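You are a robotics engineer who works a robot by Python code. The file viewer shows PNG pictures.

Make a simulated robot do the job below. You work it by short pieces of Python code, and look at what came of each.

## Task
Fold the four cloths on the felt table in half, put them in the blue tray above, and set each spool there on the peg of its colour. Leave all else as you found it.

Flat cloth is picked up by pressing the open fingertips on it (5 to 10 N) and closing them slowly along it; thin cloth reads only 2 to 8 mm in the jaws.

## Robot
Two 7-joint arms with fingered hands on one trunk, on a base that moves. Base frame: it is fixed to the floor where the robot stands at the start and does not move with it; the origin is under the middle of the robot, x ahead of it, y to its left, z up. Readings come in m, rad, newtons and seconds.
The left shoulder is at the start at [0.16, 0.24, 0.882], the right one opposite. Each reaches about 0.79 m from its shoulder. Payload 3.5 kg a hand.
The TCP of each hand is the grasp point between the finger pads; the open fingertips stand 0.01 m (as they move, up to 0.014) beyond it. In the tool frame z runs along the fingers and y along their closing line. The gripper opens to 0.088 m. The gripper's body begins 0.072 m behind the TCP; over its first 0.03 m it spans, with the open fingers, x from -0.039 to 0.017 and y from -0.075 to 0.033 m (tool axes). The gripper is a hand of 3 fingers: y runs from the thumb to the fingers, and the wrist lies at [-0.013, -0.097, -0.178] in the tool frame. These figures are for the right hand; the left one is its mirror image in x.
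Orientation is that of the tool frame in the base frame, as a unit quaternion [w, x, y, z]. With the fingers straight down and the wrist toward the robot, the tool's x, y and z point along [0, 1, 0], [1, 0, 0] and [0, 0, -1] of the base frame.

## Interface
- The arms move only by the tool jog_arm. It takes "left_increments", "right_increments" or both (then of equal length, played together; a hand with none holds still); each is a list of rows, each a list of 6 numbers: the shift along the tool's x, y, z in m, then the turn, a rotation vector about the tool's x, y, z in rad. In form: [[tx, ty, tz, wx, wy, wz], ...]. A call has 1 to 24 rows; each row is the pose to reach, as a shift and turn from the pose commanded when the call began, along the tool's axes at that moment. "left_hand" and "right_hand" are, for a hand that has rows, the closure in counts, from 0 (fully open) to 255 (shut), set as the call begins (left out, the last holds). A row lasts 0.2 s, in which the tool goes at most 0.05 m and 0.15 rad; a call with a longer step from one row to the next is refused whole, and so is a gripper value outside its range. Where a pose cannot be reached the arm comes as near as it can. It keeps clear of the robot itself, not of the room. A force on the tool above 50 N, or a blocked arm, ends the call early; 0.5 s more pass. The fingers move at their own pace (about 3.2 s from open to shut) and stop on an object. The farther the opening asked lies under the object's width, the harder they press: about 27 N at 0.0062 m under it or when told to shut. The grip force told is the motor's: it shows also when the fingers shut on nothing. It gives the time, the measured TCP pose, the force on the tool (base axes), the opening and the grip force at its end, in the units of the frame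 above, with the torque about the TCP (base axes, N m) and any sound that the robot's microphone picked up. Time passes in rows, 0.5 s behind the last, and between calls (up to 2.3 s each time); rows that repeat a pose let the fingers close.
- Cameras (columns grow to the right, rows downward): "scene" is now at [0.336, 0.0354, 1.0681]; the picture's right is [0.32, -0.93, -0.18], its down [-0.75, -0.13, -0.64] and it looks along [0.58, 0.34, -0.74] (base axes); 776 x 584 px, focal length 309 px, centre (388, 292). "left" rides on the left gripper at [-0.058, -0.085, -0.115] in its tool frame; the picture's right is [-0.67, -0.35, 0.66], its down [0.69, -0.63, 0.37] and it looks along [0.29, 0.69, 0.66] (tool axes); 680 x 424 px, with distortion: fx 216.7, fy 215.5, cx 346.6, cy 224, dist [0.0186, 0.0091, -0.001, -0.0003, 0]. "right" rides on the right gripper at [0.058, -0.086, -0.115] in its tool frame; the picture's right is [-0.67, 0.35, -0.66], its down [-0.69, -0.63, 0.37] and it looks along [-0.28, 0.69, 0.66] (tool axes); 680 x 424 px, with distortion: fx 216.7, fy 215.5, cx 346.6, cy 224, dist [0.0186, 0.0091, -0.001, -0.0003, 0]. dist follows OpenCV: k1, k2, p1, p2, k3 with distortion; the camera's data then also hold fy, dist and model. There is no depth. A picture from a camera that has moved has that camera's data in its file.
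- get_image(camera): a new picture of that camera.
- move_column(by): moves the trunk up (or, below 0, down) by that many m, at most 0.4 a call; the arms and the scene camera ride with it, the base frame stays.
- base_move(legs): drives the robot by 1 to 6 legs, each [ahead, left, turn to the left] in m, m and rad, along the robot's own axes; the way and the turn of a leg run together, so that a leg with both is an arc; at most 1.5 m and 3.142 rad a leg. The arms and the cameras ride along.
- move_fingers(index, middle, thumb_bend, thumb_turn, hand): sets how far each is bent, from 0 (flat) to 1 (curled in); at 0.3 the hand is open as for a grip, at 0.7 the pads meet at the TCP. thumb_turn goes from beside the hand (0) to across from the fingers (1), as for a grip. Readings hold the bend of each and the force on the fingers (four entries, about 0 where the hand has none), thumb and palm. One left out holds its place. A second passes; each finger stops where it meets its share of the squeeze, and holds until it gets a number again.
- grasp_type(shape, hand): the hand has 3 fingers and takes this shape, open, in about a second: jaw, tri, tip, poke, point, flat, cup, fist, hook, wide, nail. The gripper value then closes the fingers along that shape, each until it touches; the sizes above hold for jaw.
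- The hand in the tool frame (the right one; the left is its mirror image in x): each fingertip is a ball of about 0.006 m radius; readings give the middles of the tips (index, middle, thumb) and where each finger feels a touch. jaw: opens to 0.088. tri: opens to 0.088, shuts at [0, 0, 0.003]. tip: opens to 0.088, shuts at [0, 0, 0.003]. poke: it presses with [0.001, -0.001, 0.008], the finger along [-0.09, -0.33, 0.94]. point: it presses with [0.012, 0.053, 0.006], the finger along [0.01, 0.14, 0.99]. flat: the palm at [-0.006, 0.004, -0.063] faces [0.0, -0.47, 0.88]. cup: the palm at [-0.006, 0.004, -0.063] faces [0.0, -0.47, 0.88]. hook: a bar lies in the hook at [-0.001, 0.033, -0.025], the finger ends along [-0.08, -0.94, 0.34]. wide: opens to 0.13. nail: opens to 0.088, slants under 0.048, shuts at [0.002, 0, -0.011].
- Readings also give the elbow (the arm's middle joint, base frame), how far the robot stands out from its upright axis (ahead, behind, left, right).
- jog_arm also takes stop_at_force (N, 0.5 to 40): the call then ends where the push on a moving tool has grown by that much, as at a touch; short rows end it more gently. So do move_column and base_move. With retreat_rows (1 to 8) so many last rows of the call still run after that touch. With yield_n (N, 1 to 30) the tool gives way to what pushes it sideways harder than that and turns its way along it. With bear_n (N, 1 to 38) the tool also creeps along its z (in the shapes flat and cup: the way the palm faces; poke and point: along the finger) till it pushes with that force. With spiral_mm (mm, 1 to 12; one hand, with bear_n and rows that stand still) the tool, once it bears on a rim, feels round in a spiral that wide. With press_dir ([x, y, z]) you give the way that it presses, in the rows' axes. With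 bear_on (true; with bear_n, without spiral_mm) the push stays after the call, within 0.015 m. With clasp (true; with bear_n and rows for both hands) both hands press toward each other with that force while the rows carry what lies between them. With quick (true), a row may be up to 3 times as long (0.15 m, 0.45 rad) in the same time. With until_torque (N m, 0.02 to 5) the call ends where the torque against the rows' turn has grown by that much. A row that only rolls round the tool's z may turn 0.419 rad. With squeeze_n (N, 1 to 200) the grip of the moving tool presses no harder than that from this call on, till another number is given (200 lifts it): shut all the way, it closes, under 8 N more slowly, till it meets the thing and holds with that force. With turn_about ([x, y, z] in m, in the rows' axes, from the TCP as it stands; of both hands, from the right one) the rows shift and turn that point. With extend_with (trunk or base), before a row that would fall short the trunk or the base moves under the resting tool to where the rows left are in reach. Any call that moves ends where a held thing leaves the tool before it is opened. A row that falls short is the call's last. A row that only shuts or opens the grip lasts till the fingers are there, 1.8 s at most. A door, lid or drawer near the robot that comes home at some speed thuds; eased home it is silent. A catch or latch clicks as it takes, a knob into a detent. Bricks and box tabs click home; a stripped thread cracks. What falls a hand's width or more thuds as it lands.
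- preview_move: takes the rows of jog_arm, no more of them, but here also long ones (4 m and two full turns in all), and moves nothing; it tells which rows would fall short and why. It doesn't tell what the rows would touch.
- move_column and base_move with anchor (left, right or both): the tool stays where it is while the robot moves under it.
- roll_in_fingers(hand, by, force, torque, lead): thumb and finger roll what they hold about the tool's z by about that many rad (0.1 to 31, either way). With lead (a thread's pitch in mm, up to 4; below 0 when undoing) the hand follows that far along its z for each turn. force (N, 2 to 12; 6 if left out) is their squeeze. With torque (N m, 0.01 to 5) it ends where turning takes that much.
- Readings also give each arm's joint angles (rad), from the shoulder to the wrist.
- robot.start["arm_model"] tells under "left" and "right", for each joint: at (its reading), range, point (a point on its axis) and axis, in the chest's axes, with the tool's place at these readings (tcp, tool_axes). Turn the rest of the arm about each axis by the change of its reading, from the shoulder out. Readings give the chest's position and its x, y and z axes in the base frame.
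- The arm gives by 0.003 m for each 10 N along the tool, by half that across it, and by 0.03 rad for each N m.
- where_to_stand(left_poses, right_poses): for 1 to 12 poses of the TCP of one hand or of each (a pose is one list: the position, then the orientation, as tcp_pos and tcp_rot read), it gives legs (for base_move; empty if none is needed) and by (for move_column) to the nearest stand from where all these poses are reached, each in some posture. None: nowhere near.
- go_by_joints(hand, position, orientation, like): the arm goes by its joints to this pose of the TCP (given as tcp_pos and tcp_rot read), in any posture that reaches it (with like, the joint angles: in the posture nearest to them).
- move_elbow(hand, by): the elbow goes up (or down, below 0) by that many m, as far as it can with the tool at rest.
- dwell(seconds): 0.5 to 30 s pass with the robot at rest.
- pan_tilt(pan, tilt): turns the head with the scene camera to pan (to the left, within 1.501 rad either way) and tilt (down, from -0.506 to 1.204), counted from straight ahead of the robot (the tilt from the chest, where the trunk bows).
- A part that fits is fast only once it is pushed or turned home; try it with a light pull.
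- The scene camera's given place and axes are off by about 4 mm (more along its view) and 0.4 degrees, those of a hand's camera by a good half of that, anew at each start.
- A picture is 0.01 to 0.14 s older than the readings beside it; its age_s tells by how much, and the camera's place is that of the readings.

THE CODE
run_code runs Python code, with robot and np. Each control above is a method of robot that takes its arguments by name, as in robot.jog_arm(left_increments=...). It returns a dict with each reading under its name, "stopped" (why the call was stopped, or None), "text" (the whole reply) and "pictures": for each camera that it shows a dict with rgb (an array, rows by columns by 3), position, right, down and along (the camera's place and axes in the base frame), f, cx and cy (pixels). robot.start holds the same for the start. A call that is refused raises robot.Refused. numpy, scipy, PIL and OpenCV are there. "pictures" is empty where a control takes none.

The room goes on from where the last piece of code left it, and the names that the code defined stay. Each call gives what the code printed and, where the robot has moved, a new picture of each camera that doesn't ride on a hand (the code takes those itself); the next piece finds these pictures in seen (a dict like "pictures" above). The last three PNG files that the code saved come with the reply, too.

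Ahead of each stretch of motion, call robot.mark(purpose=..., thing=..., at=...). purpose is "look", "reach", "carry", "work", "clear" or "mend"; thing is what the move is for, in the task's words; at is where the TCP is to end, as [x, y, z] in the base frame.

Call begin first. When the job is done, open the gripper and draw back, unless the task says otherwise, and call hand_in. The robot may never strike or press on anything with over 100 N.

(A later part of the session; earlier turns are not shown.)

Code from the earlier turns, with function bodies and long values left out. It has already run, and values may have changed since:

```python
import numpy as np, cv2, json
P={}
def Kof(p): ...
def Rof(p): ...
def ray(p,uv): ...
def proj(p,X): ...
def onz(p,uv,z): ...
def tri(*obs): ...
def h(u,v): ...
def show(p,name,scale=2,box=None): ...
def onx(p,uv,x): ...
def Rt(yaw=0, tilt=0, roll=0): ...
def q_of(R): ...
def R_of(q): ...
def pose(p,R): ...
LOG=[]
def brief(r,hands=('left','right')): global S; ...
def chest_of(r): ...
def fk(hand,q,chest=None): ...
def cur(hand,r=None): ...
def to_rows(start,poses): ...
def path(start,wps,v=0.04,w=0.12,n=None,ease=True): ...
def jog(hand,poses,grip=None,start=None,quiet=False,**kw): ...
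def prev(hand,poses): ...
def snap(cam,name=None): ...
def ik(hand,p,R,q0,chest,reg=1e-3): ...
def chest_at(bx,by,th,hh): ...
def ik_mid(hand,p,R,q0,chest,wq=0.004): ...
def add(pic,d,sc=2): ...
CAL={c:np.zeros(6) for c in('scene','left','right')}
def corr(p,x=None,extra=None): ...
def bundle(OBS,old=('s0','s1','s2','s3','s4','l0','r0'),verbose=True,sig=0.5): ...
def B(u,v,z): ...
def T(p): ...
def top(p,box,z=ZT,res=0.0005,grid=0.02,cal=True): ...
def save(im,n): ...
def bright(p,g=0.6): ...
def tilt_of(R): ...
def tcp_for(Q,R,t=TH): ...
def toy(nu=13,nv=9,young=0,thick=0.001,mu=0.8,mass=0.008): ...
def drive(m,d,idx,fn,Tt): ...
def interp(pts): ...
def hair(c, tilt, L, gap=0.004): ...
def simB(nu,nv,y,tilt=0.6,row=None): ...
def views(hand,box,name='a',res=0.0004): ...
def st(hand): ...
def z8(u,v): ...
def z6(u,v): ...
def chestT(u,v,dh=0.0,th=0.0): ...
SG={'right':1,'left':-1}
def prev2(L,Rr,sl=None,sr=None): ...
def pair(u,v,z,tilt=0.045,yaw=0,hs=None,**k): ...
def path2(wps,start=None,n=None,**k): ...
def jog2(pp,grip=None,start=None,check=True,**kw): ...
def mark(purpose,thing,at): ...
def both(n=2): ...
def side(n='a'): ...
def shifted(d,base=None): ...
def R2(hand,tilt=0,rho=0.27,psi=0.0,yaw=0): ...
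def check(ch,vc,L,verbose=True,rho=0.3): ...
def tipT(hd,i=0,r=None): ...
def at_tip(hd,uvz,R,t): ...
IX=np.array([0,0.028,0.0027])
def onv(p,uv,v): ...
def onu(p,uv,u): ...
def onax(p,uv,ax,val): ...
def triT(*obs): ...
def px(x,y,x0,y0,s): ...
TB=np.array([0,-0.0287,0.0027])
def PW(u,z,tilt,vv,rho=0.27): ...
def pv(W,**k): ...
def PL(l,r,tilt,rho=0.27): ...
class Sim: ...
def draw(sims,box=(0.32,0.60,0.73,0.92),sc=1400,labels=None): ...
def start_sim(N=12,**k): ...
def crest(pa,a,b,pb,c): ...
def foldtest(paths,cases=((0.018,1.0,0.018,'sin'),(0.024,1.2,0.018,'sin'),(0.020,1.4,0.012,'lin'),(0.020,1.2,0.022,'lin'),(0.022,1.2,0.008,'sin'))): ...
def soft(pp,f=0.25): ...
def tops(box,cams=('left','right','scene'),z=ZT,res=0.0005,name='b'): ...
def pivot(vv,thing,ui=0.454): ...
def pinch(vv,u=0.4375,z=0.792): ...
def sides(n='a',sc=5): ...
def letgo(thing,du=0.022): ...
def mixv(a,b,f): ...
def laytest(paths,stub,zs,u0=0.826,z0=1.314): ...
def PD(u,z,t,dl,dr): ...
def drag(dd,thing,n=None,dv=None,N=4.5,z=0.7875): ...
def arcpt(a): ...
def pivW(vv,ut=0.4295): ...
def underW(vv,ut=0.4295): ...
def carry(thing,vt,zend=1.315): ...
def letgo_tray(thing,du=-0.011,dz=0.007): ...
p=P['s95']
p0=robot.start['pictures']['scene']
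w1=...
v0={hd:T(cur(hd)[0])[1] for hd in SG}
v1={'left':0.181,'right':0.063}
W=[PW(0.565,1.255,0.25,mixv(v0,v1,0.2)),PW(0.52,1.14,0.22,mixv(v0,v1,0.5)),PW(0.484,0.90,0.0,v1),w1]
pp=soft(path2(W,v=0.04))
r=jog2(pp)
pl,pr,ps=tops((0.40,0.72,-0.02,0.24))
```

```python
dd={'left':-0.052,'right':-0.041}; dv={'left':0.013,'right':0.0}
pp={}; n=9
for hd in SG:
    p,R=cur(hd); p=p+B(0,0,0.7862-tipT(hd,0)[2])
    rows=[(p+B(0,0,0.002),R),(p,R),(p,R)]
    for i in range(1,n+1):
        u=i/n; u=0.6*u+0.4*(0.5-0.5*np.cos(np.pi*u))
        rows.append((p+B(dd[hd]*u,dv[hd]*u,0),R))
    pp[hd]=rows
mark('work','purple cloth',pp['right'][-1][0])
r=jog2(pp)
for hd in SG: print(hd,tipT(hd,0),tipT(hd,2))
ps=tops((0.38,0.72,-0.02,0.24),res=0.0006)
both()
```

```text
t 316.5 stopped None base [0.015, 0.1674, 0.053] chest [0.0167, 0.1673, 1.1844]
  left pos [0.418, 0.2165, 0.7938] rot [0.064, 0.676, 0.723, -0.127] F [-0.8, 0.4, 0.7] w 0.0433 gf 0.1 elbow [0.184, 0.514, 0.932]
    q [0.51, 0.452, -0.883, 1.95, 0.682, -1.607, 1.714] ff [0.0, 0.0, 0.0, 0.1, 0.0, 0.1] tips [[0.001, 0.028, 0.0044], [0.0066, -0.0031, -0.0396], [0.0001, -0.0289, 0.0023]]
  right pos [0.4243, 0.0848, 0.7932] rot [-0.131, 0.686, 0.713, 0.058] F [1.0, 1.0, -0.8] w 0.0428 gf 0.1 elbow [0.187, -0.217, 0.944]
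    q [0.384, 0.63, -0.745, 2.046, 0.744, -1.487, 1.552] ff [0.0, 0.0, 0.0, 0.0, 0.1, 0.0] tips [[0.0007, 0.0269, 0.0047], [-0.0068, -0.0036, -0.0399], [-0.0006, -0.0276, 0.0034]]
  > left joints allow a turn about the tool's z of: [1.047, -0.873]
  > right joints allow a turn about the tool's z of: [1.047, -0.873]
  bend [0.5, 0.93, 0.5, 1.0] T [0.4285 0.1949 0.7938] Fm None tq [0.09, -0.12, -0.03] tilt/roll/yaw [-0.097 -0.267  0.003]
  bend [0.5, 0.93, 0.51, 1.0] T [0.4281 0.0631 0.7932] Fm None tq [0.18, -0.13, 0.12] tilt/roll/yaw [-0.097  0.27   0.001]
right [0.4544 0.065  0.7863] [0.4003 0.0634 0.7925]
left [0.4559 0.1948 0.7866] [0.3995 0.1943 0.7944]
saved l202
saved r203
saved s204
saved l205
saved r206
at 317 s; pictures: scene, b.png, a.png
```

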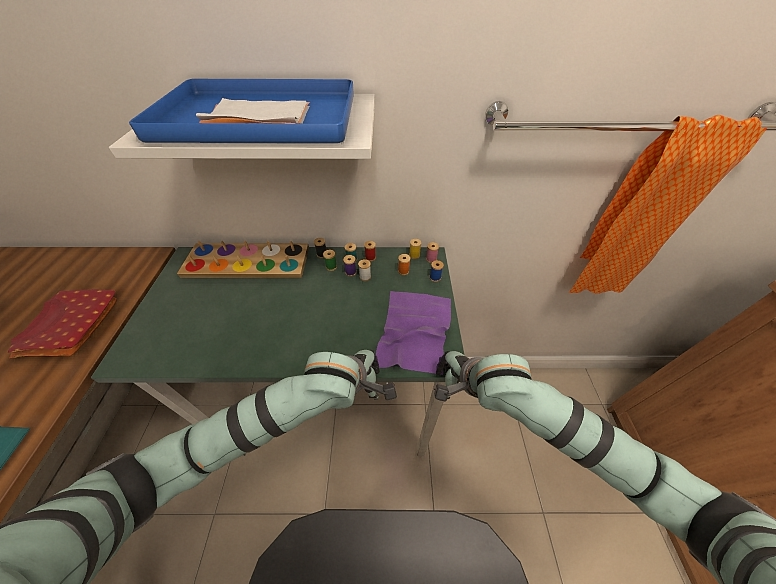

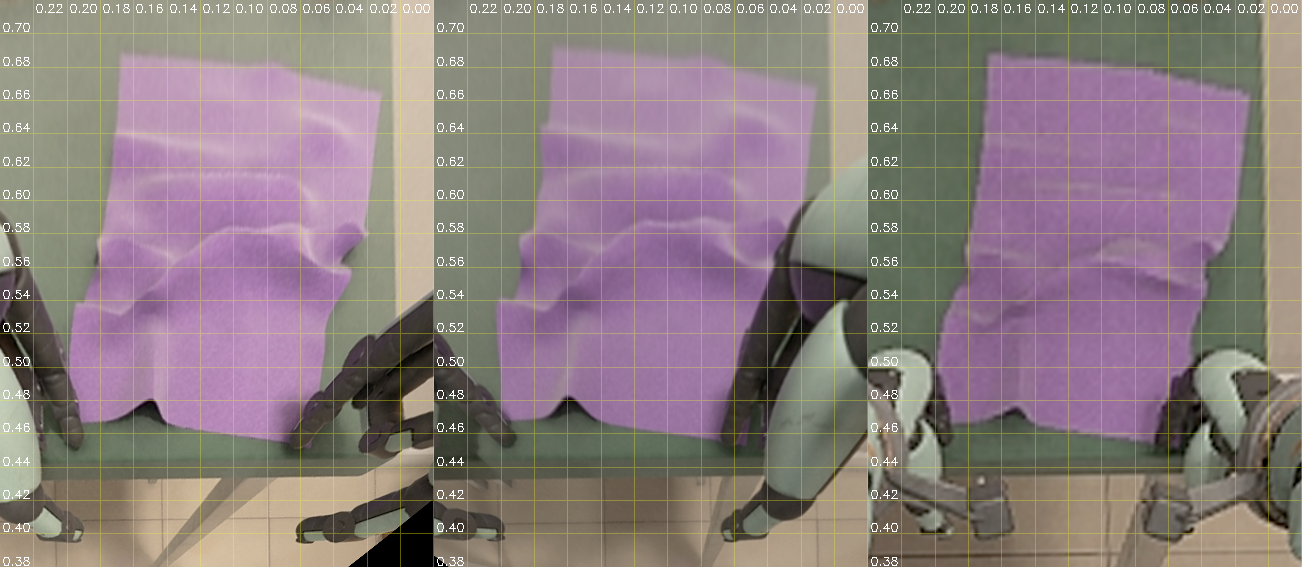

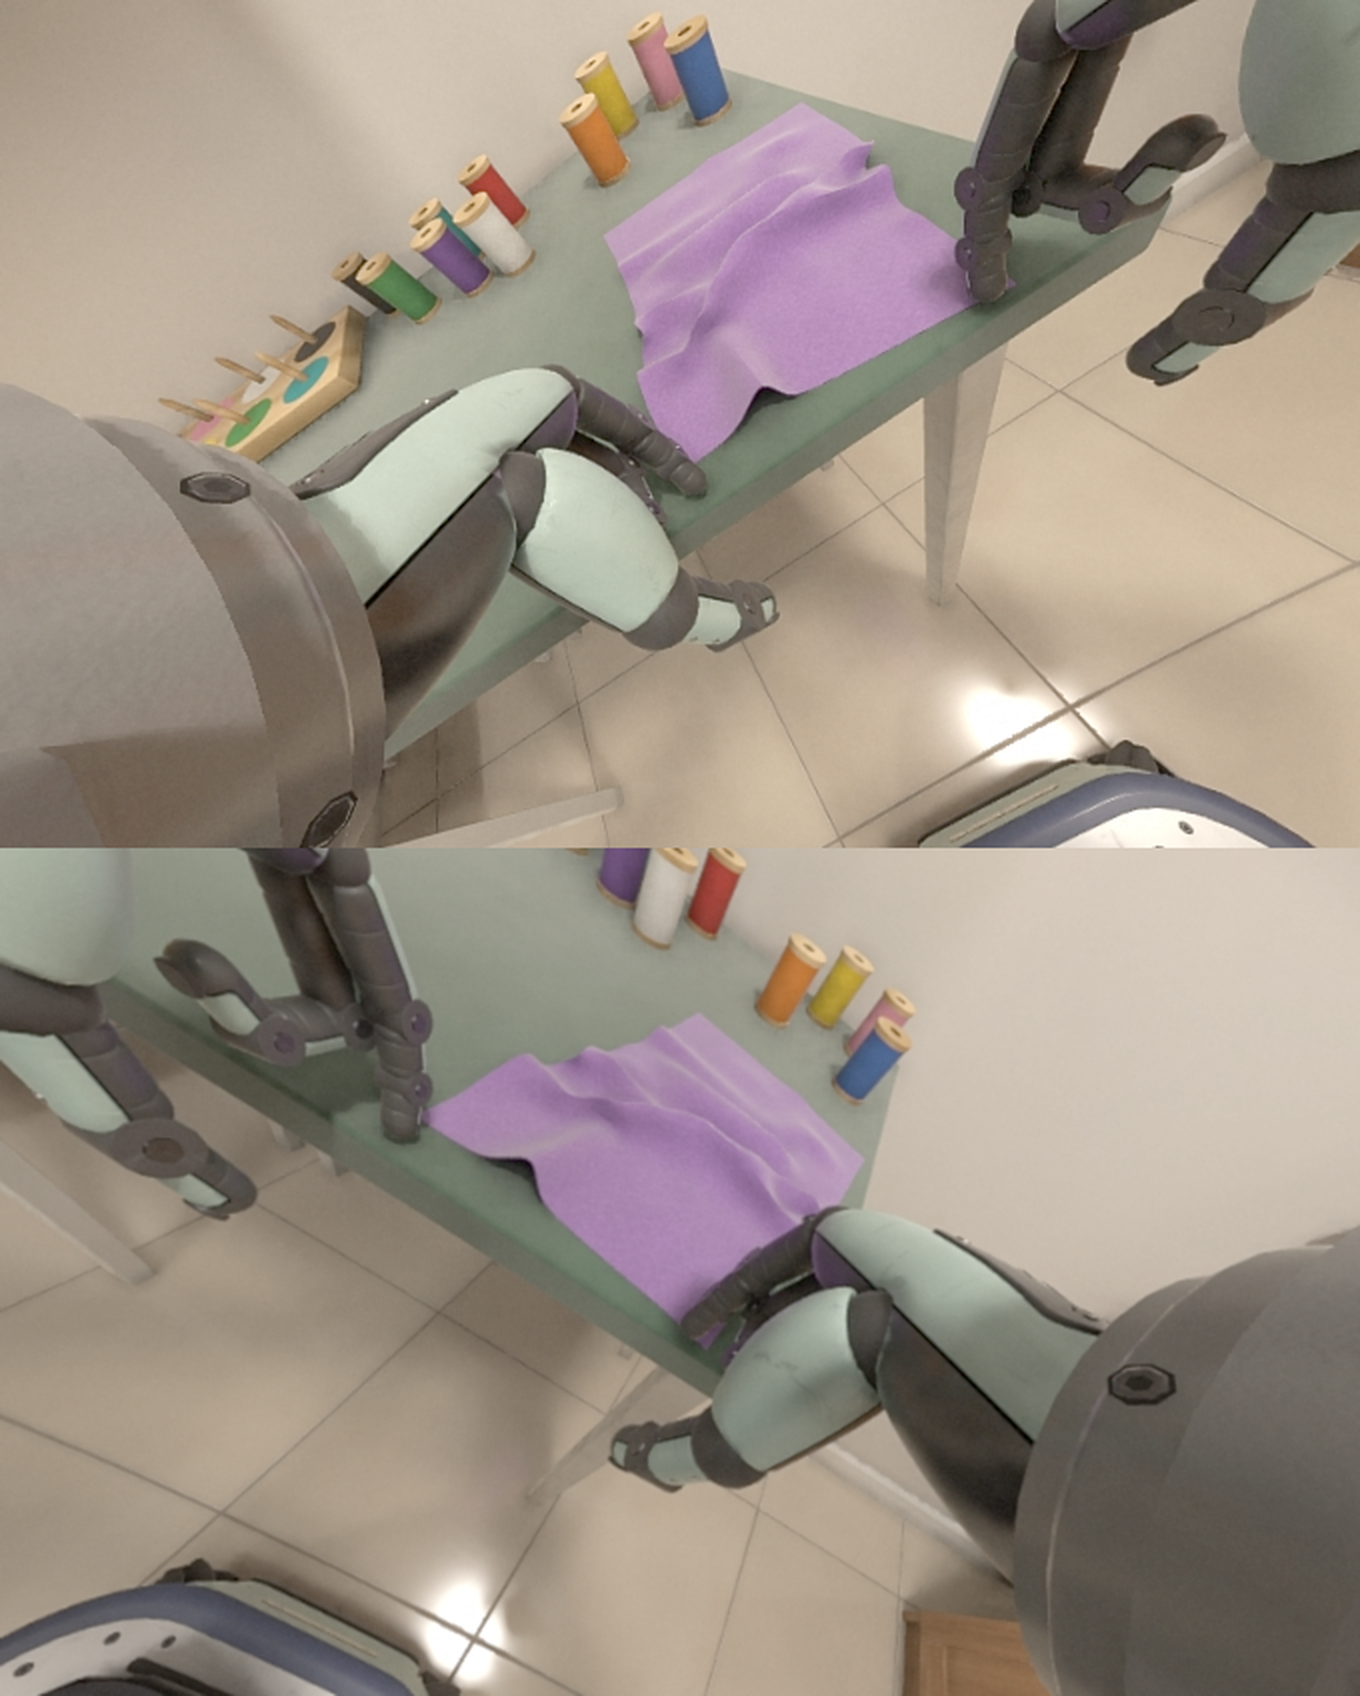

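```python
for i,r in enumerate(LOG):
    try:
        out=[]
        for hd in ('left','right'):
            t=tipT(hd,0,r)
            if t[2]<0.7895 and t[0]>0.44:
                out.append((hd[0],np.round(t,4).tolist(),r[hd+'_finger forces'][:2],r[hd+'_force'][2],np.round(tilt_of(cur(hd,r)[1]),2).tolist(),r[hd+'_gripper_width']))
        if out: print(i,r['time_s'],r['robot x, y, heading'][:2],r['chest position'][2],*out,sep=' ')
    except Exception as e: print(i,e)
```

```text
9 23.5 [0.0897, 0.433] 1.1845 ('r', [0.7083, 0.1124, 0.7887], [0.0, 0.0], 5.6, [0.03, 0.01, 0.0], 0.0318)
10 26.7 [0.0897, 0.433] 1.1846 ('r', [0.6791, 0.1113, 0.7882], [0.0, 0.0], 8.6, [0.03, 0.0, 0.0], 0.0)
11 28.5 [0.0897, 0.433] 1.1845 ('r', [0.7177, 0.1077, 0.7877], [0.0, 0.0], -0.6, [-0.04, 0.0, -0.01], 0.0538)
12 30.0 [0.0897, 0.433] 1.1845 ('r', [0.7155, 0.11, 0.7868], [0.0, 0.0], 7.8, [-0.03, -0.01, 0.0], 0.0533)
13 31.4 [0.0897, 0.433] 1.1846 ('r', [0.7162, 0.1094, 0.7867], [0.1, 0.0], 10.3, [-0.01, -0.01, 0.0], 0.0535)
14 34.9 [0.0897, 0.433] 1.1844 ('r', [0.6972, 0.1086, 0.787], [0.1, 0.1], -2.1, [-0.01, -0.0, -0.0], 0.0148)
19 45.8 [0.0897, 0.433] 1.1845 ('r', [0.6367, 0.1103, 0.789], [0.0, 0.1], 5.2, [0.02, -0.0, -0.0], 0.082)
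20 48.6 [0.0897, 0.433] 1.1845 ('r', [0.5938, 0.1126, 0.7871], [0.0, 0.0], 5.7, [0.02, 0.0, -0.0], 0.0181)
21 49.9 [0.0897, 0.433] 1.1845 ('r', [0.5951, 0.1122, 0.7884], [0.0, 0.0], 1.1, [0.02, 0.0, -0.0], 0.002)
23 53.7 [0.0897, 0.433] 1.1845 ('r', [0.6373, 0.0886, 0.7884], [0.1, 0.0], -0.8, [-0.04, -0.0, -0.0], 0.0)
24 57.1 [0.0897, 0.433] 1.1845 ('r', [0.6871, 0.1063, 0.7869], [0.0, 0.0], 4.0, [-0.04, -0.0, -0.0], 0.0)
35 85.7 [0.096, 0.3334] 1.1848 ('r', [0.5836, 0.0614, 0.7891], [0.0, 2.9], 8.4, [0.05, 0.25, 0.02], 0.0274)
51 112.6 [0.096, 0.3334] 1.1851 ('l', [0.6087, 0.3565, 0.7885], [0.0, 0.1], 1.3, [0.02, -0.25, -0.05], 0.0399)
62 141.0 [0.0053, 0.3327] 1.1844 ('l', [0.4524, 0.3558, 0.787], [0.1, 0.1], 0.9, [-0.1, -0.27, 0.0], 0.0428) ('r', [0.4567, 0.2394, 0.7875], [0.4, 0.0], 3.1, [-0.09, 0.26, -0.0], 0.0444)
78 193.2 [0.0142, 0.4446] 1.1846 ('l', [0.4562, 0.5587, 0.7871], [0.5, 0.0], 5.1, [-0.1, -0.27, -0.0], 0.0449) ('r', [0.4569, 0.4399, 0.7869], [0.3, 0.0], 4.7, [-0.09, 0.27, -0.0], 0.0459)
85 214.2 [0.0142, 0.4446] 1.1842 ('r', [0.4564, 0.4358, 0.7869], [0.0, 0.0], 3.3, [-0.1, 0.27, -0.0], 0.0441)
86 215.3 [0.0141, 0.4446] 1.1842 ('l', [0.4759, 0.5562, 0.7889], [0.0, 0.0], 1.1, [-0.1, -0.27, -0.01], 0.043) ('r', [0.4545, 0.4346, 0.7875], [0.0, 0.1], 2.1, [-0.1, 0.27, -0.01], 0.0412)
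87 217.1 [0.0141, 0.4446] 1.1842 ('l', [0.4544, 0.5567, 0.7881], [0.0, 0.0], 2.9, [-0.1, -0.27, -0.0], 0.0431) ('r', [0.4549, 0.435, 0.7886], [0.1, 0.1], 1.7, [-0.1, 0.27, -0.0], 0.0427)
88 218.9 [0.0141, 0.4446] 1.1842 ('l', [0.4889, 0.5548, 0.7864], [0.1, 0.1], 5.8, [-0.1, -0.27, -0.01], 0.0434) ('r', [0.4555, 0.4351, 0.7873], [0.0, 0.0], 1.1, [-0.1, 0.27, -0.0], 0.0435)
89 221.8 [0.0142, 0.4446] 1.184 ('l', [0.4599, 0.5557, 0.7863], [0.0, 0.1], 3.7, [-0.1, -0.27, 0.0], 0.0438)
90 224.9 [0.0141, 0.4446] 1.1842 ('l', [0.459, 0.5553, 0.7872], [0.0, 0.0], 5.8, [-0.1, -0.27, 0.0], 0.0412)
97 255.8 [0.0142, 0.4447] 1.1836 ('l', [0.6091, 0.4875, 0.7868], [3.2, 0.0], 3.6, [-0.1, -0.27, -0.0], 0.0433) ('r', [0.4571, 0.4444, 0.7875], [6.5, 0.0], 13.1, [-0.08, 0.27, 0.01], 0.0435)
98 261.2 [0.0142, 0.4447] 1.1842 ('l', [0.6251, 0.5278, 0.7875], [1.0, 0.0], 7.9, [-0.1, -0.27, 0.0], 0.0449) ('r', [0.4569, 0.4432, 0.7873], [3.9, 0.0], 9.2, [-0.09, 0.27, -0.0], 0.0433)
99 262.3 [0.0141, 0.4446] 1.1841 ('l', [0.6298, 0.513, 0.7874], [1.1, 0.1], 7.7, [-0.1, -0.27, 0.0], 0.0428) ('r', [0.4568, 0.4427, 0.7868], [3.3, 0.0], 6.7, [-0.09, 0.27, -0.0], 0.044)
113 316.5 [0.015, 0.1674] 1.1844 ('l', [0.4559, 0.1948, 0.7866], [0.0, 0.0], 0.7, [-0.1, -0.27, 0.0], 0.0433) ('r', [0.4544, 0.065, 0.7863], [0.0, 0.0], -0.8, [-0.1, 0.27, 0.0], 0.0428)
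at 317 s; pictures: none, as the robot has not moved
```

```python
mark('mend','purple cloth',B(0.47,0.066,0.793))
tg={'left':(0.507,0.181),'right':(0.497,0.066)}
c={hd:tipT(hd,0) for hd in SG}
W=[]
for f,z in((0.15,0.797),(0.85,0.799),(1,0.7865)):
    W.append({hd:(cur(hd)[0]+B((tg[hd][0]-c[hd][0])*f,(tg[hd][1]-c[hd][1])*f,z-c[hd][2]),cur(hd)[1]) for hd in SG})
pp=path2(W,n=7)
r=jog2(pp)
pp={hd:[cur(hd)]*5 for hd in SG}
r=jog2(pp,bear_n=6)
for hd in SG: print(hd,tipT(hd,0),tipT(hd,2))
sides()
```

```text
t 318.4 stopped None base [0.015, 0.1674, 0.053] chest [0.0172, 0.1674, 1.1844]
  left pos [0.4694, 0.2051, 0.7935] rot [0.063, 0.676, 0.723, -0.128] F [-0.5, -0.8, 2.3] w 0.0433 gf 0.0 elbow [0.217, 0.492, 0.944]
    q [0.621, 0.391, -0.85, 1.754, 0.717, -1.524, 1.628] ff [0.0, 0.0, 0.0, 0.1, 0.0, 0.1] tips [[0.001, 0.028, 0.0044], [0.0066, -0.0031, -0.0396], [0.0001, -0.0289, 0.0023]]
  right pos [0.467, 0.088, 0.7939] rot [-0.132, 0.686, 0.713, 0.058] F [0.9, 0.1, 0.3] w 0.0428 gf 0.0 elbow [0.214, -0.204, 0.95]
    q [0.478, 0.6, -0.724, 1.904, 0.796, -1.436, 1.48] ff [0.0, 0.0, 0.0, 0.0, 0.0, 0.0] tips [[0.0007, 0.0269, 0.0047], [-0.0068, -0.0036, -0.0399], [-0.0006, -0.0276, 0.0034]]
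  > left joints allow a turn about the tool's z of: [0.873, -1.047]
  > right joints allow a turn about the tool's z of: [1.396, -4.887]
  bend [0.5, 0.93, 0.5, 1.0] T [0.4792 0.1809 0.7935] Fm None tq [0.3, 0.01, 0.02] tilt/roll/yaw [-0.1   -0.267  0.003]
  bend [0.5, 0.93, 0.51, 1.0] T [0.4709 0.0641 0.7939] Fm None tq [0.07, -0.09, 0.1] tilt/roll/yaw [-0.099  0.271  0.001]
t 319.7 stopped None base [0.0151, 0.1674, 0.053] chest [0.0161, 0.1673, 1.1845]
  left pos [0.4692, 0.2049, 0.7928] rot [0.066, 0.676, 0.723, -0.125] F [0.8, -0.3, 7.8] w 0.0437 gf 0.0 elbow [0.217, 0.492, 0.943]
    q [0.62, 0.389, -0.853, 1.751, 0.707, -1.515, 1.628] ff [1.4, 0.0, 0.0, 0.0, 0.0, 0.0] tips [[0.0, 0.0282, 0.003], [0.0066, -0.0031, -0.0396], [0.0001, -0.0289, 0.0023]]
  right pos [0.4667, 0.0881, 0.7928] rot [-0.129, 0.686, 0.713, 0.06] F [1.2, 0.3, 6.3] w 0.043 gf 0.1 elbow [0.213, -0.203, 0.949]
    q [0.475, 0.597, -0.726, 1.901, 0.78, -1.428, 1.478] ff [1.3, 0.0, 0.0, 0.1, 0.0, 0.0] tips [[0.0005, 0.0273, 0.0025], [-0.0068, -0.0036, -0.0399], [-0.0006, -0.0276, 0.0034]]
  > left_touch: [[0.0041, 0.03, 0.0089], -, -]
  > right_touch: [[-0.0045, 0.029, 0.0089], -, -]
  > left joints allow a turn about the tool's z of: [0.873, -1.047]
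  > right joints allow a turn about the tool's z of: [1.222, -4.887]
  bend [0.5, 0.93, 0.5, 1.0] T [0.479  0.1807 0.7928] Fm [0.17, -0.29, 4.96] tq [0.33, -0.09, -0.01] tilt/roll/yaw [-0.092 -0.268  0.004]
  bend [0.5, 0.93, 0.51, 1.0] T [0.4706 0.0642 0.7928] Fm [1.05, 0.13, 5.39] tq [-0.1, -0.28, 0.0] tilt/roll/yaw [-0.092  0.27   0.   ]
right [0.4976 0.0653 0.788 ] [0.4428 0.0645 0.7919]
left [0.5069 0.18   0.7873] [0.4501 0.1801 0.7932]
saved l207
saved r208
at 320 s; pictures: scene, a.png
```

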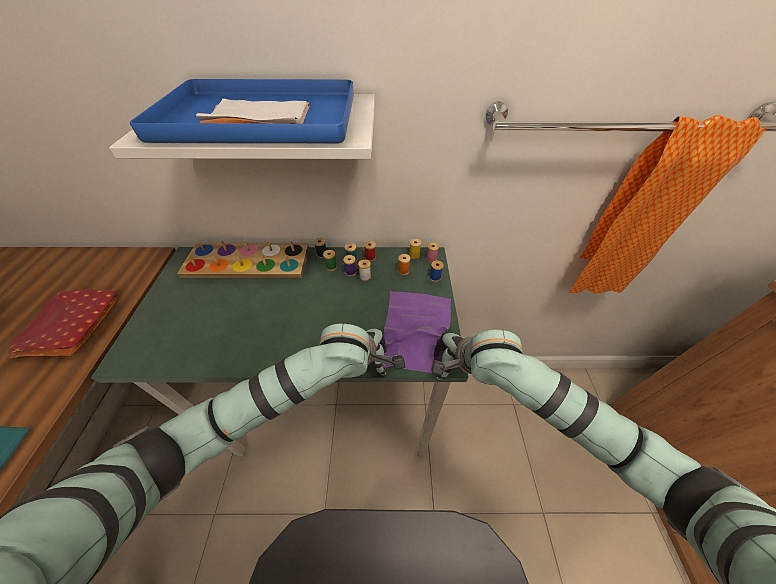

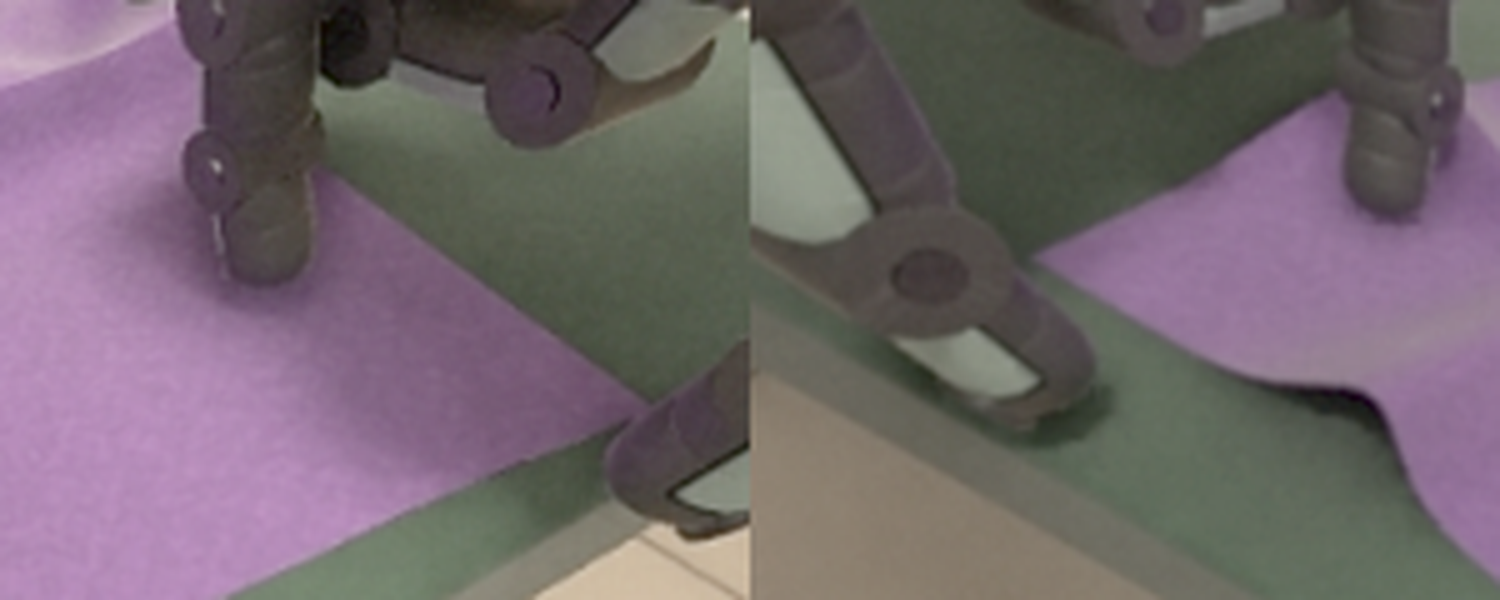

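```python
dd={'left':-0.051,'right':-0.041}; dv={'left':0.013,'right':0.0}
pp={}; n=9
for hd in SG:
    p,R=cur(hd); rows=[]
    for i in range(1,n+1):
        u=i/n; u=0.6*u+0.4*(0.5-0.5*np.cos(np.pi*u))
        rows.append((p+B(dd[hd]*u,dv[hd]*u,0),R))
    pp[hd]=rows
mark('work','purple cloth',pp['right'][-1][0])
r=jog2(pp,bear_n=7)
for hd in SG: print(hd,tipT(hd,0),tipT(hd,2))
ps=tops((0.38,0.72,-0.02,0.24),res=0.0006)
both()
```

```text
t 322.0 stopped None base [0.015, 0.1674, 0.053] chest [0.0166, 0.1673, 1.1845]
  left pos [0.4185, 0.2143, 0.7924] rot [0.067, 0.677, 0.722, -0.125] F [3.2, -4.0, 7.0] w 0.0421 gf 0.1 elbow [0.18, 0.51, 0.928]
    q [0.492, 0.435, -0.869, 1.943, 0.66, -1.6, 1.689] ff [1.8, 0.0, 0.0, 0.1, 0.0, 0.1] tips [[0.0, 0.0257, 0.0034], [0.0066, -0.0031, -0.0396], [0.0001, -0.0289, 0.0023]]
  right pos [0.4265, 0.0872, 0.7923] rot [-0.129, 0.685, 0.714, 0.061] F [4.9, 1.7, 4.2] w 0.0426 gf 0.1 elbow [0.186, -0.213, 0.94]
    q [0.379, 0.614, -0.738, 2.035, 0.726, -1.482, 1.536] ff [1.9, 0.0, 0.0, 0.1, 0.1, 0.1] tips [[0.0005, 0.0273, 0.0025], [-0.0068, -0.0036, -0.0399], [-0.0006, -0.0276, 0.0034]]
  > left_touch: [[0.0032, 0.0283, 0.0094], -, -]
  > right_touch: [[-0.004, 0.0274, 0.0086], -, -]
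  > left joints allow a turn about the tool's z of: [1.047, -0.873]
  > right joints allow a turn about the tool's z of: [1.047, -0.873]
  bend [0.51, 0.93, 0.5, 1.0] T [0.4289 0.1927 0.7924] Fm None tq [0.42, -0.17, -0.02] tilt/roll/yaw [-0.09  -0.269  0.001]
  bend [0.51, 0.93, 0.51, 1.0] T [0.4304 0.0653 0.7923] Fm None tq [0.17, -0.29, 0.12] tilt/roll/yaw [-0.09   0.271  0.003]
right [0.4574 0.0666 0.7876] [0.4026 0.0656 0.7914]
left [0.4542 0.1918 0.7868] [0.3999 0.1921 0.7928]
saved l209
saved r210
saved s211
saved l212
saved r213
at 322 s; pictures: scene, b.png, a.png
```

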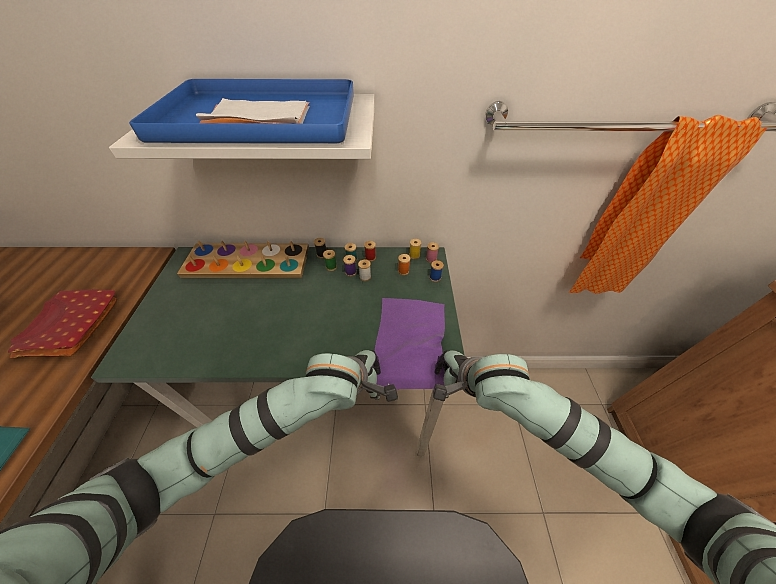

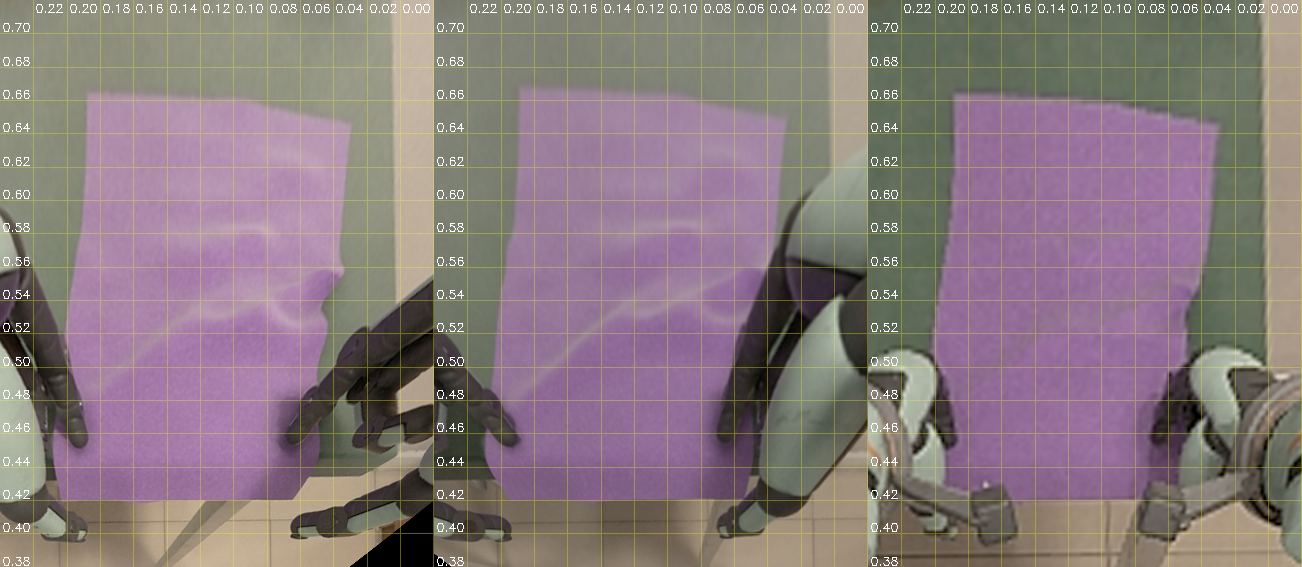

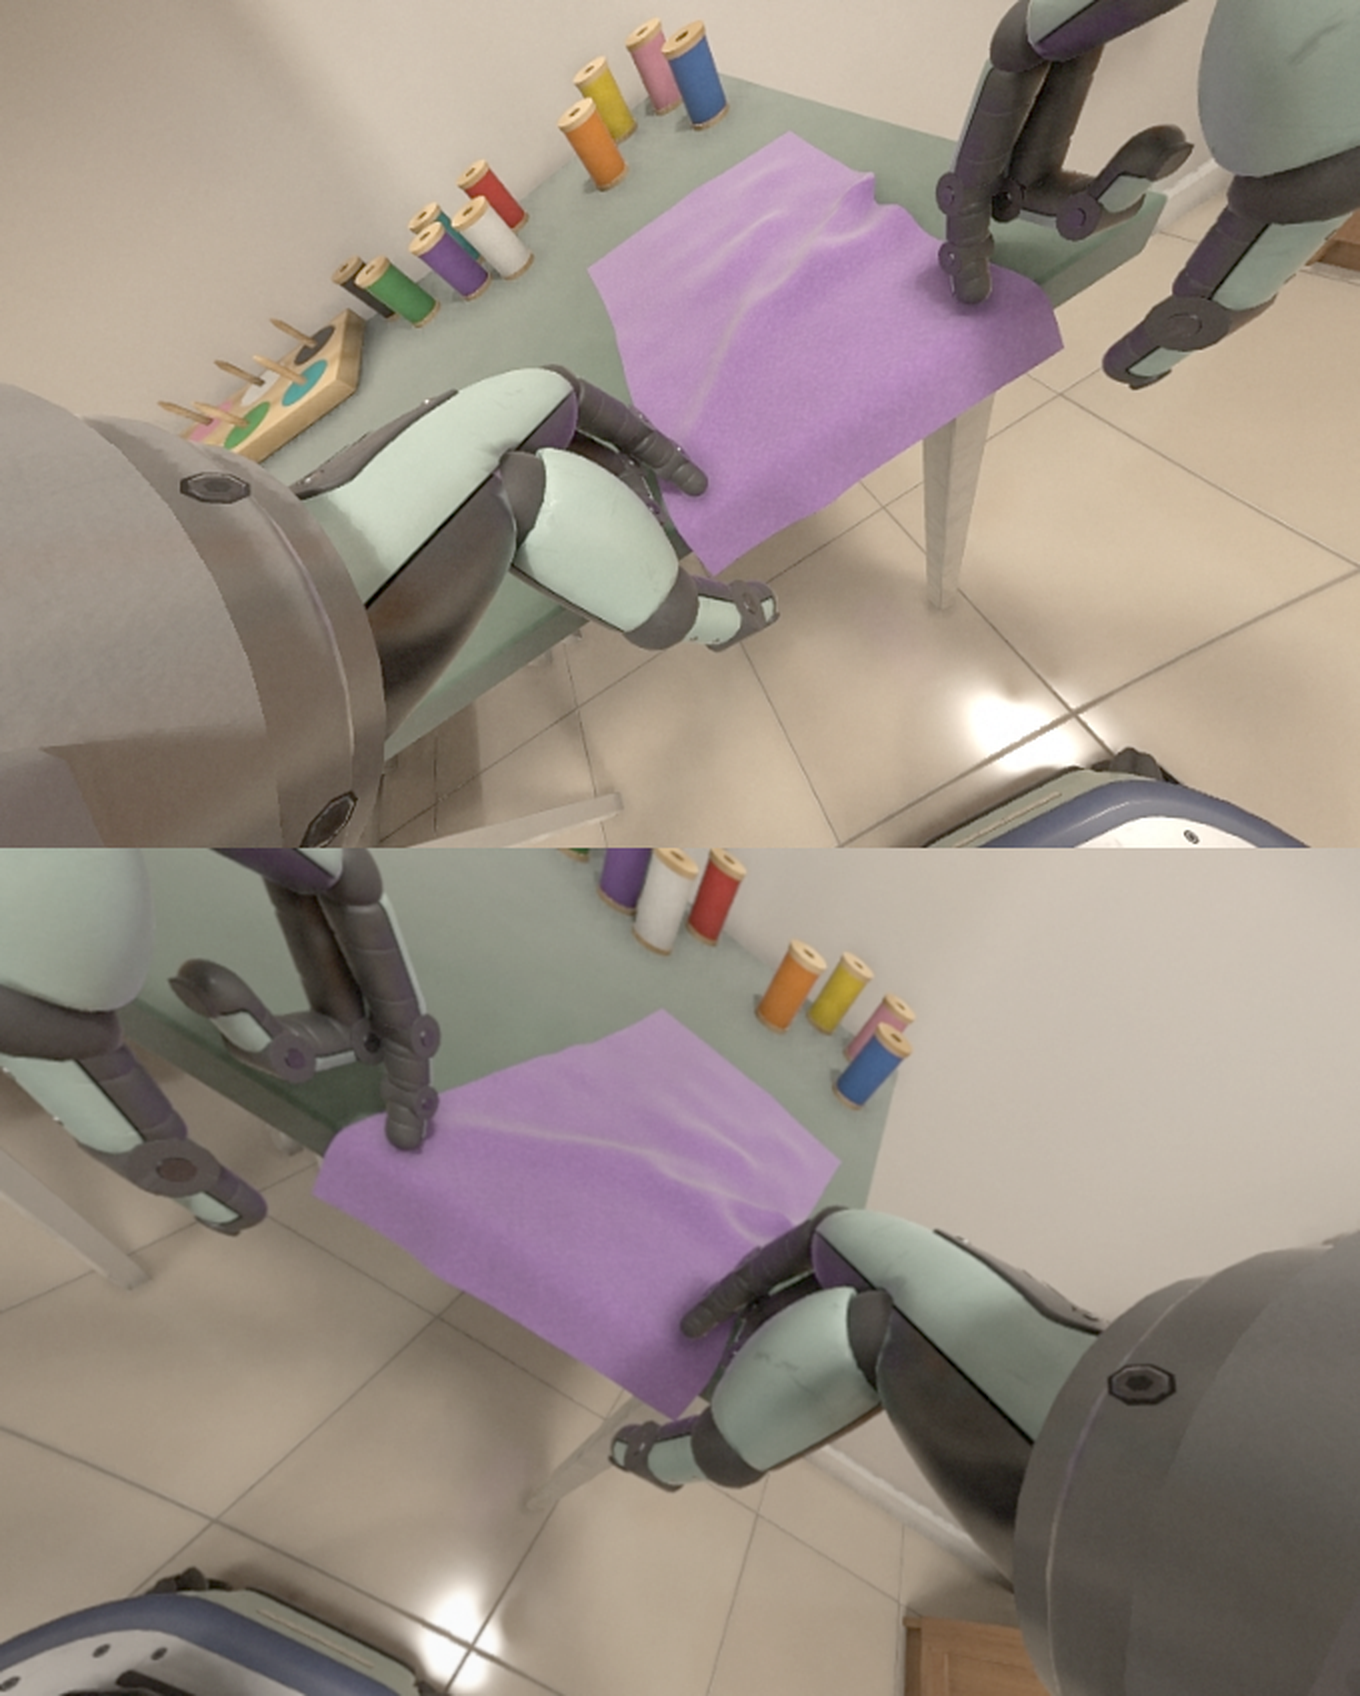

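```python
a,b=P['l212'],P['r213']
print(triT((a,h(715,575)),(b,h(313,345))),triT((a,h(1063,347)),(b,h(678,572))))
print(triT((a,h(587,269)),(b,h(662,161))),triT((a,h(792,131)),(b,h(840,313))))
vv={'left':0.188,'right':0.069}
print(pv(pivW(vv),w=0.11))
```

```text
(array([0.4273, 0.2066, 0.7618]), [array([-0.3, -0.6]), array([-0.6,  0.5])]) (array([0.4324, 0.0472, 0.755 ]), [array([-0.7, -0.7]), array([-0.4,  0.7])])
(array([0.6651, 0.1878, 0.7793]), [array([-0.3, -0.4]), array([-0.3,  0.5])]) (array([0.6389, 0.0315, 0.7827]), [array([-0.4, -1. ]), array([-0.7,  0.8])])
(13, 'ok')
at 322 s; pictures: scene
```

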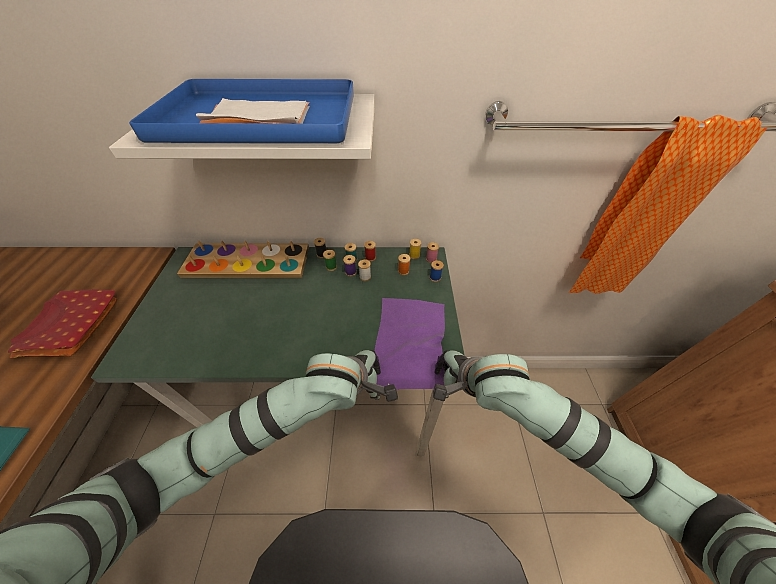

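```python
print([(k,p['S']['time_s']) for k,p in P.items() if 'S' in p and 138<p['S']['time_s']<272 and k[0]=='l'])
```

```text
[('l87', 141.0), ('l89', 144.1), ('l91', 147.2), ('l93', 149.8), ('l96', 155.2), ('l99', 156.6), ('l102', 159.1), ('l105', 162.1), ('l107', 165.2), ('l109', 168.4), ('l111', 178.3), ('l113', 181.5), ('l115', 185.9), ('l118', 193.2), ('l121', 196.7), ('l123', 199.8), ('l126', 202.8), ('l128', 207.7), ('l131', 210.3), ('l134', 214.2), ('l137', 217.1), ('l140', 218.9), ('l143', 221.8), ('l145', 224.9), ('l148', 229.5), ('l151', 232.6), ('l153', 239.0), ('l155', 242.6), ('l157', 245.7), ('l159', 250.8), ('l161', 255.8), ('l164', 261.2), ('l169', 267.3), ('l172', 271.5)]
at 322 s; pictures: none, as the robot has not moved
```

```python
def pair(l):
    n=int(l[1:]); return P[l],P['r%d'%(n+1)]
rows=[]
for l in ['l87','l89','l118','l121','l164','l169','l212']:
    a,b=pair(l); rows.append(np.hstack([bright(a)[100:230,420:600],bright(b)[100:230,80:260]]))
rows.append(np.zeros_like(rows[0]))
im=np.vstack([np.hstack(rows[i:i+2]) for i in range(0,8,2)])
show(im,'a',2.5)
```

```text
at 322 s; pictures: a.png
```

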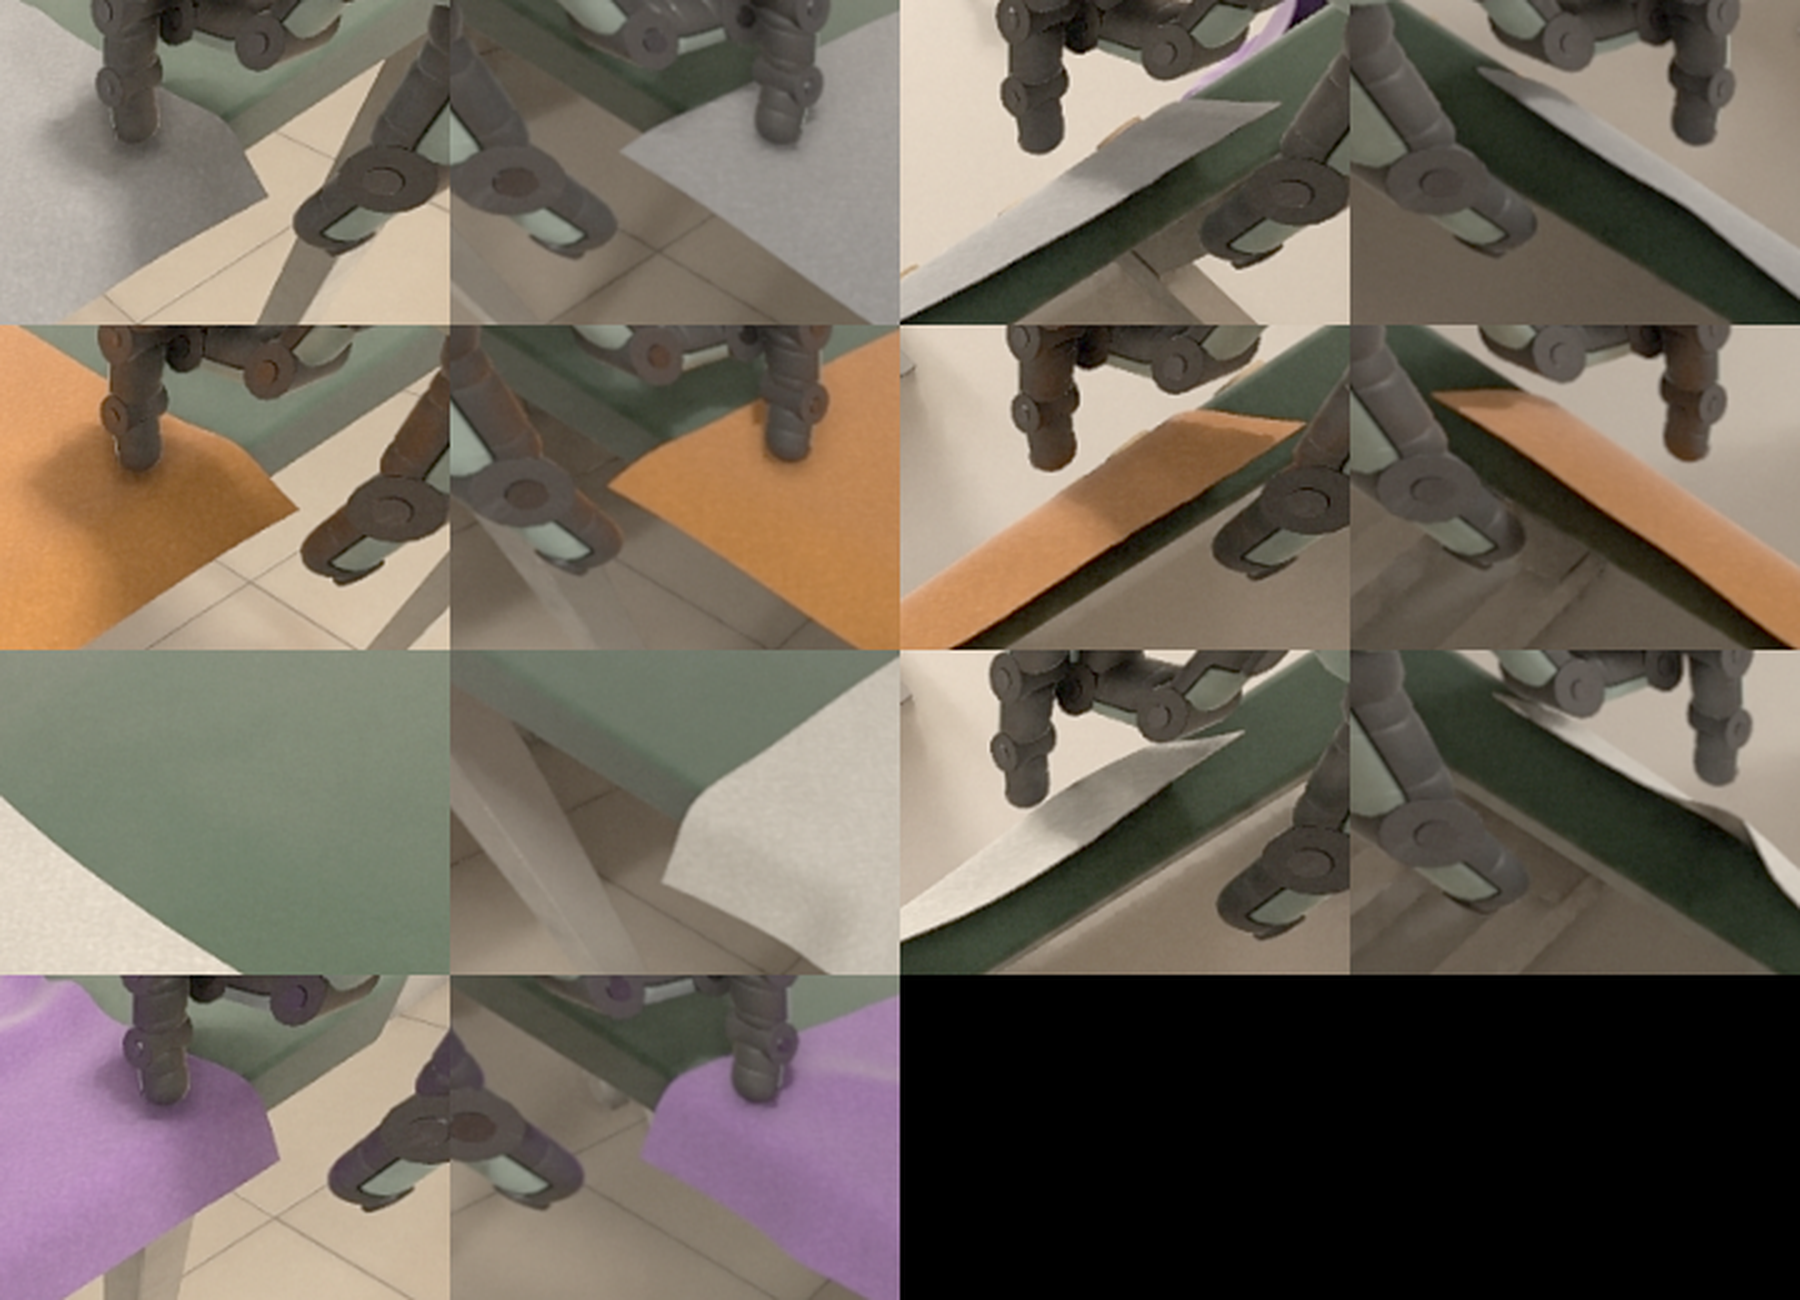

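```python
vv={'left':0.188,'right':0.068}
W=[{hd:at_tip(hd,(0.455,vv[hd],0.7945),R2(hd,0.1),IX) for hd in SG},
   {hd:at_tip(hd,(0.454,vv[hd],0.7950),R2(hd,0.55),IX) for hd in SG},
   {hd:at_tip(hd,(0.453,vv[hd],0.7925),R2(hd,1.0),IX) for hd in SG},
   {hd:at_tip(hd,(0.4305,vv[hd],0.7435),R2(hd,1.1),TB) for hd in SG}]
print(pv(W,w=0.11))
mark('reach','purple cloth',W[-1]['right'][0])
r=jog2(path2(W,w=0.11))
for hd in SG: print(hd,tipT(hd,0),tipT(hd,2))
a,b=sides()
```

```text
(13, 'ok')
t 325.3 stopped None base [0.015, 0.1674, 0.053] chest [0.0156, 0.1674, 1.1845]
  left pos [0.429, 0.2115, 0.768] rot [0.437, 0.636, 0.566, 0.291] F [-2.0, -3.5, -1.0] w 0.0434 gf 0.0 elbow [0.121, 0.489, 0.899]
    q [0.323, 0.361, -1.241, 1.428, -1.288, -1.323, 2.625] ff [0.1, 0.1, 0.0, 0.0, 0.0, 0.0] tips [[0.0005, 0.0275, 0.0028], [0.0066, -0.0031, -0.0396], [0.0001, -0.0277, 0.002]]
  right pos [0.4353, 0.0893, 0.7676] rot [0.272, 0.534, 0.661, 0.451] F [2.0, 3.7, -0.1] w 0.0426 gf 0.0 elbow [0.09, -0.178, 0.9]
    q [0.091, 0.449, -0.925, 1.524, -1.667, -1.037, 2.705] ff [0.0, 0.1, 0.0, 0.1, 0.0, 0.1] tips [[0.0005, 0.0273, 0.0025], [-0.0068, -0.0036, -0.0399], [-0.0006, -0.0276, 0.0034]]
  > left joints allow a turn about the tool's z of: [3.142, -0.873]
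  > right joints allow a turn about the tool's z of: [1.396, -2.618]
  bend [0.5, 0.93, 0.5, 1.0] T [0.4392 0.1894 0.768 ] Fm None tq [0.02, -0.18, 0.6] tilt/roll/yaw [ 1.086 -0.125 -0.003]
  bend [0.5, 0.93, 0.51, 1.0] T [0.4393 0.067  0.7676] Fm None tq [0.25, -0.16, -0.3] tilt/roll/yaw [ 1.091  0.122 -0.003]
right [0.4539 0.0681 0.7908] [0.4296 0.0673 0.7415]
left [0.4545 0.189  0.791 ] [0.428  0.189  0.7426]
saved l214
saved r215
at 325 s; pictures: scene, a.png
```

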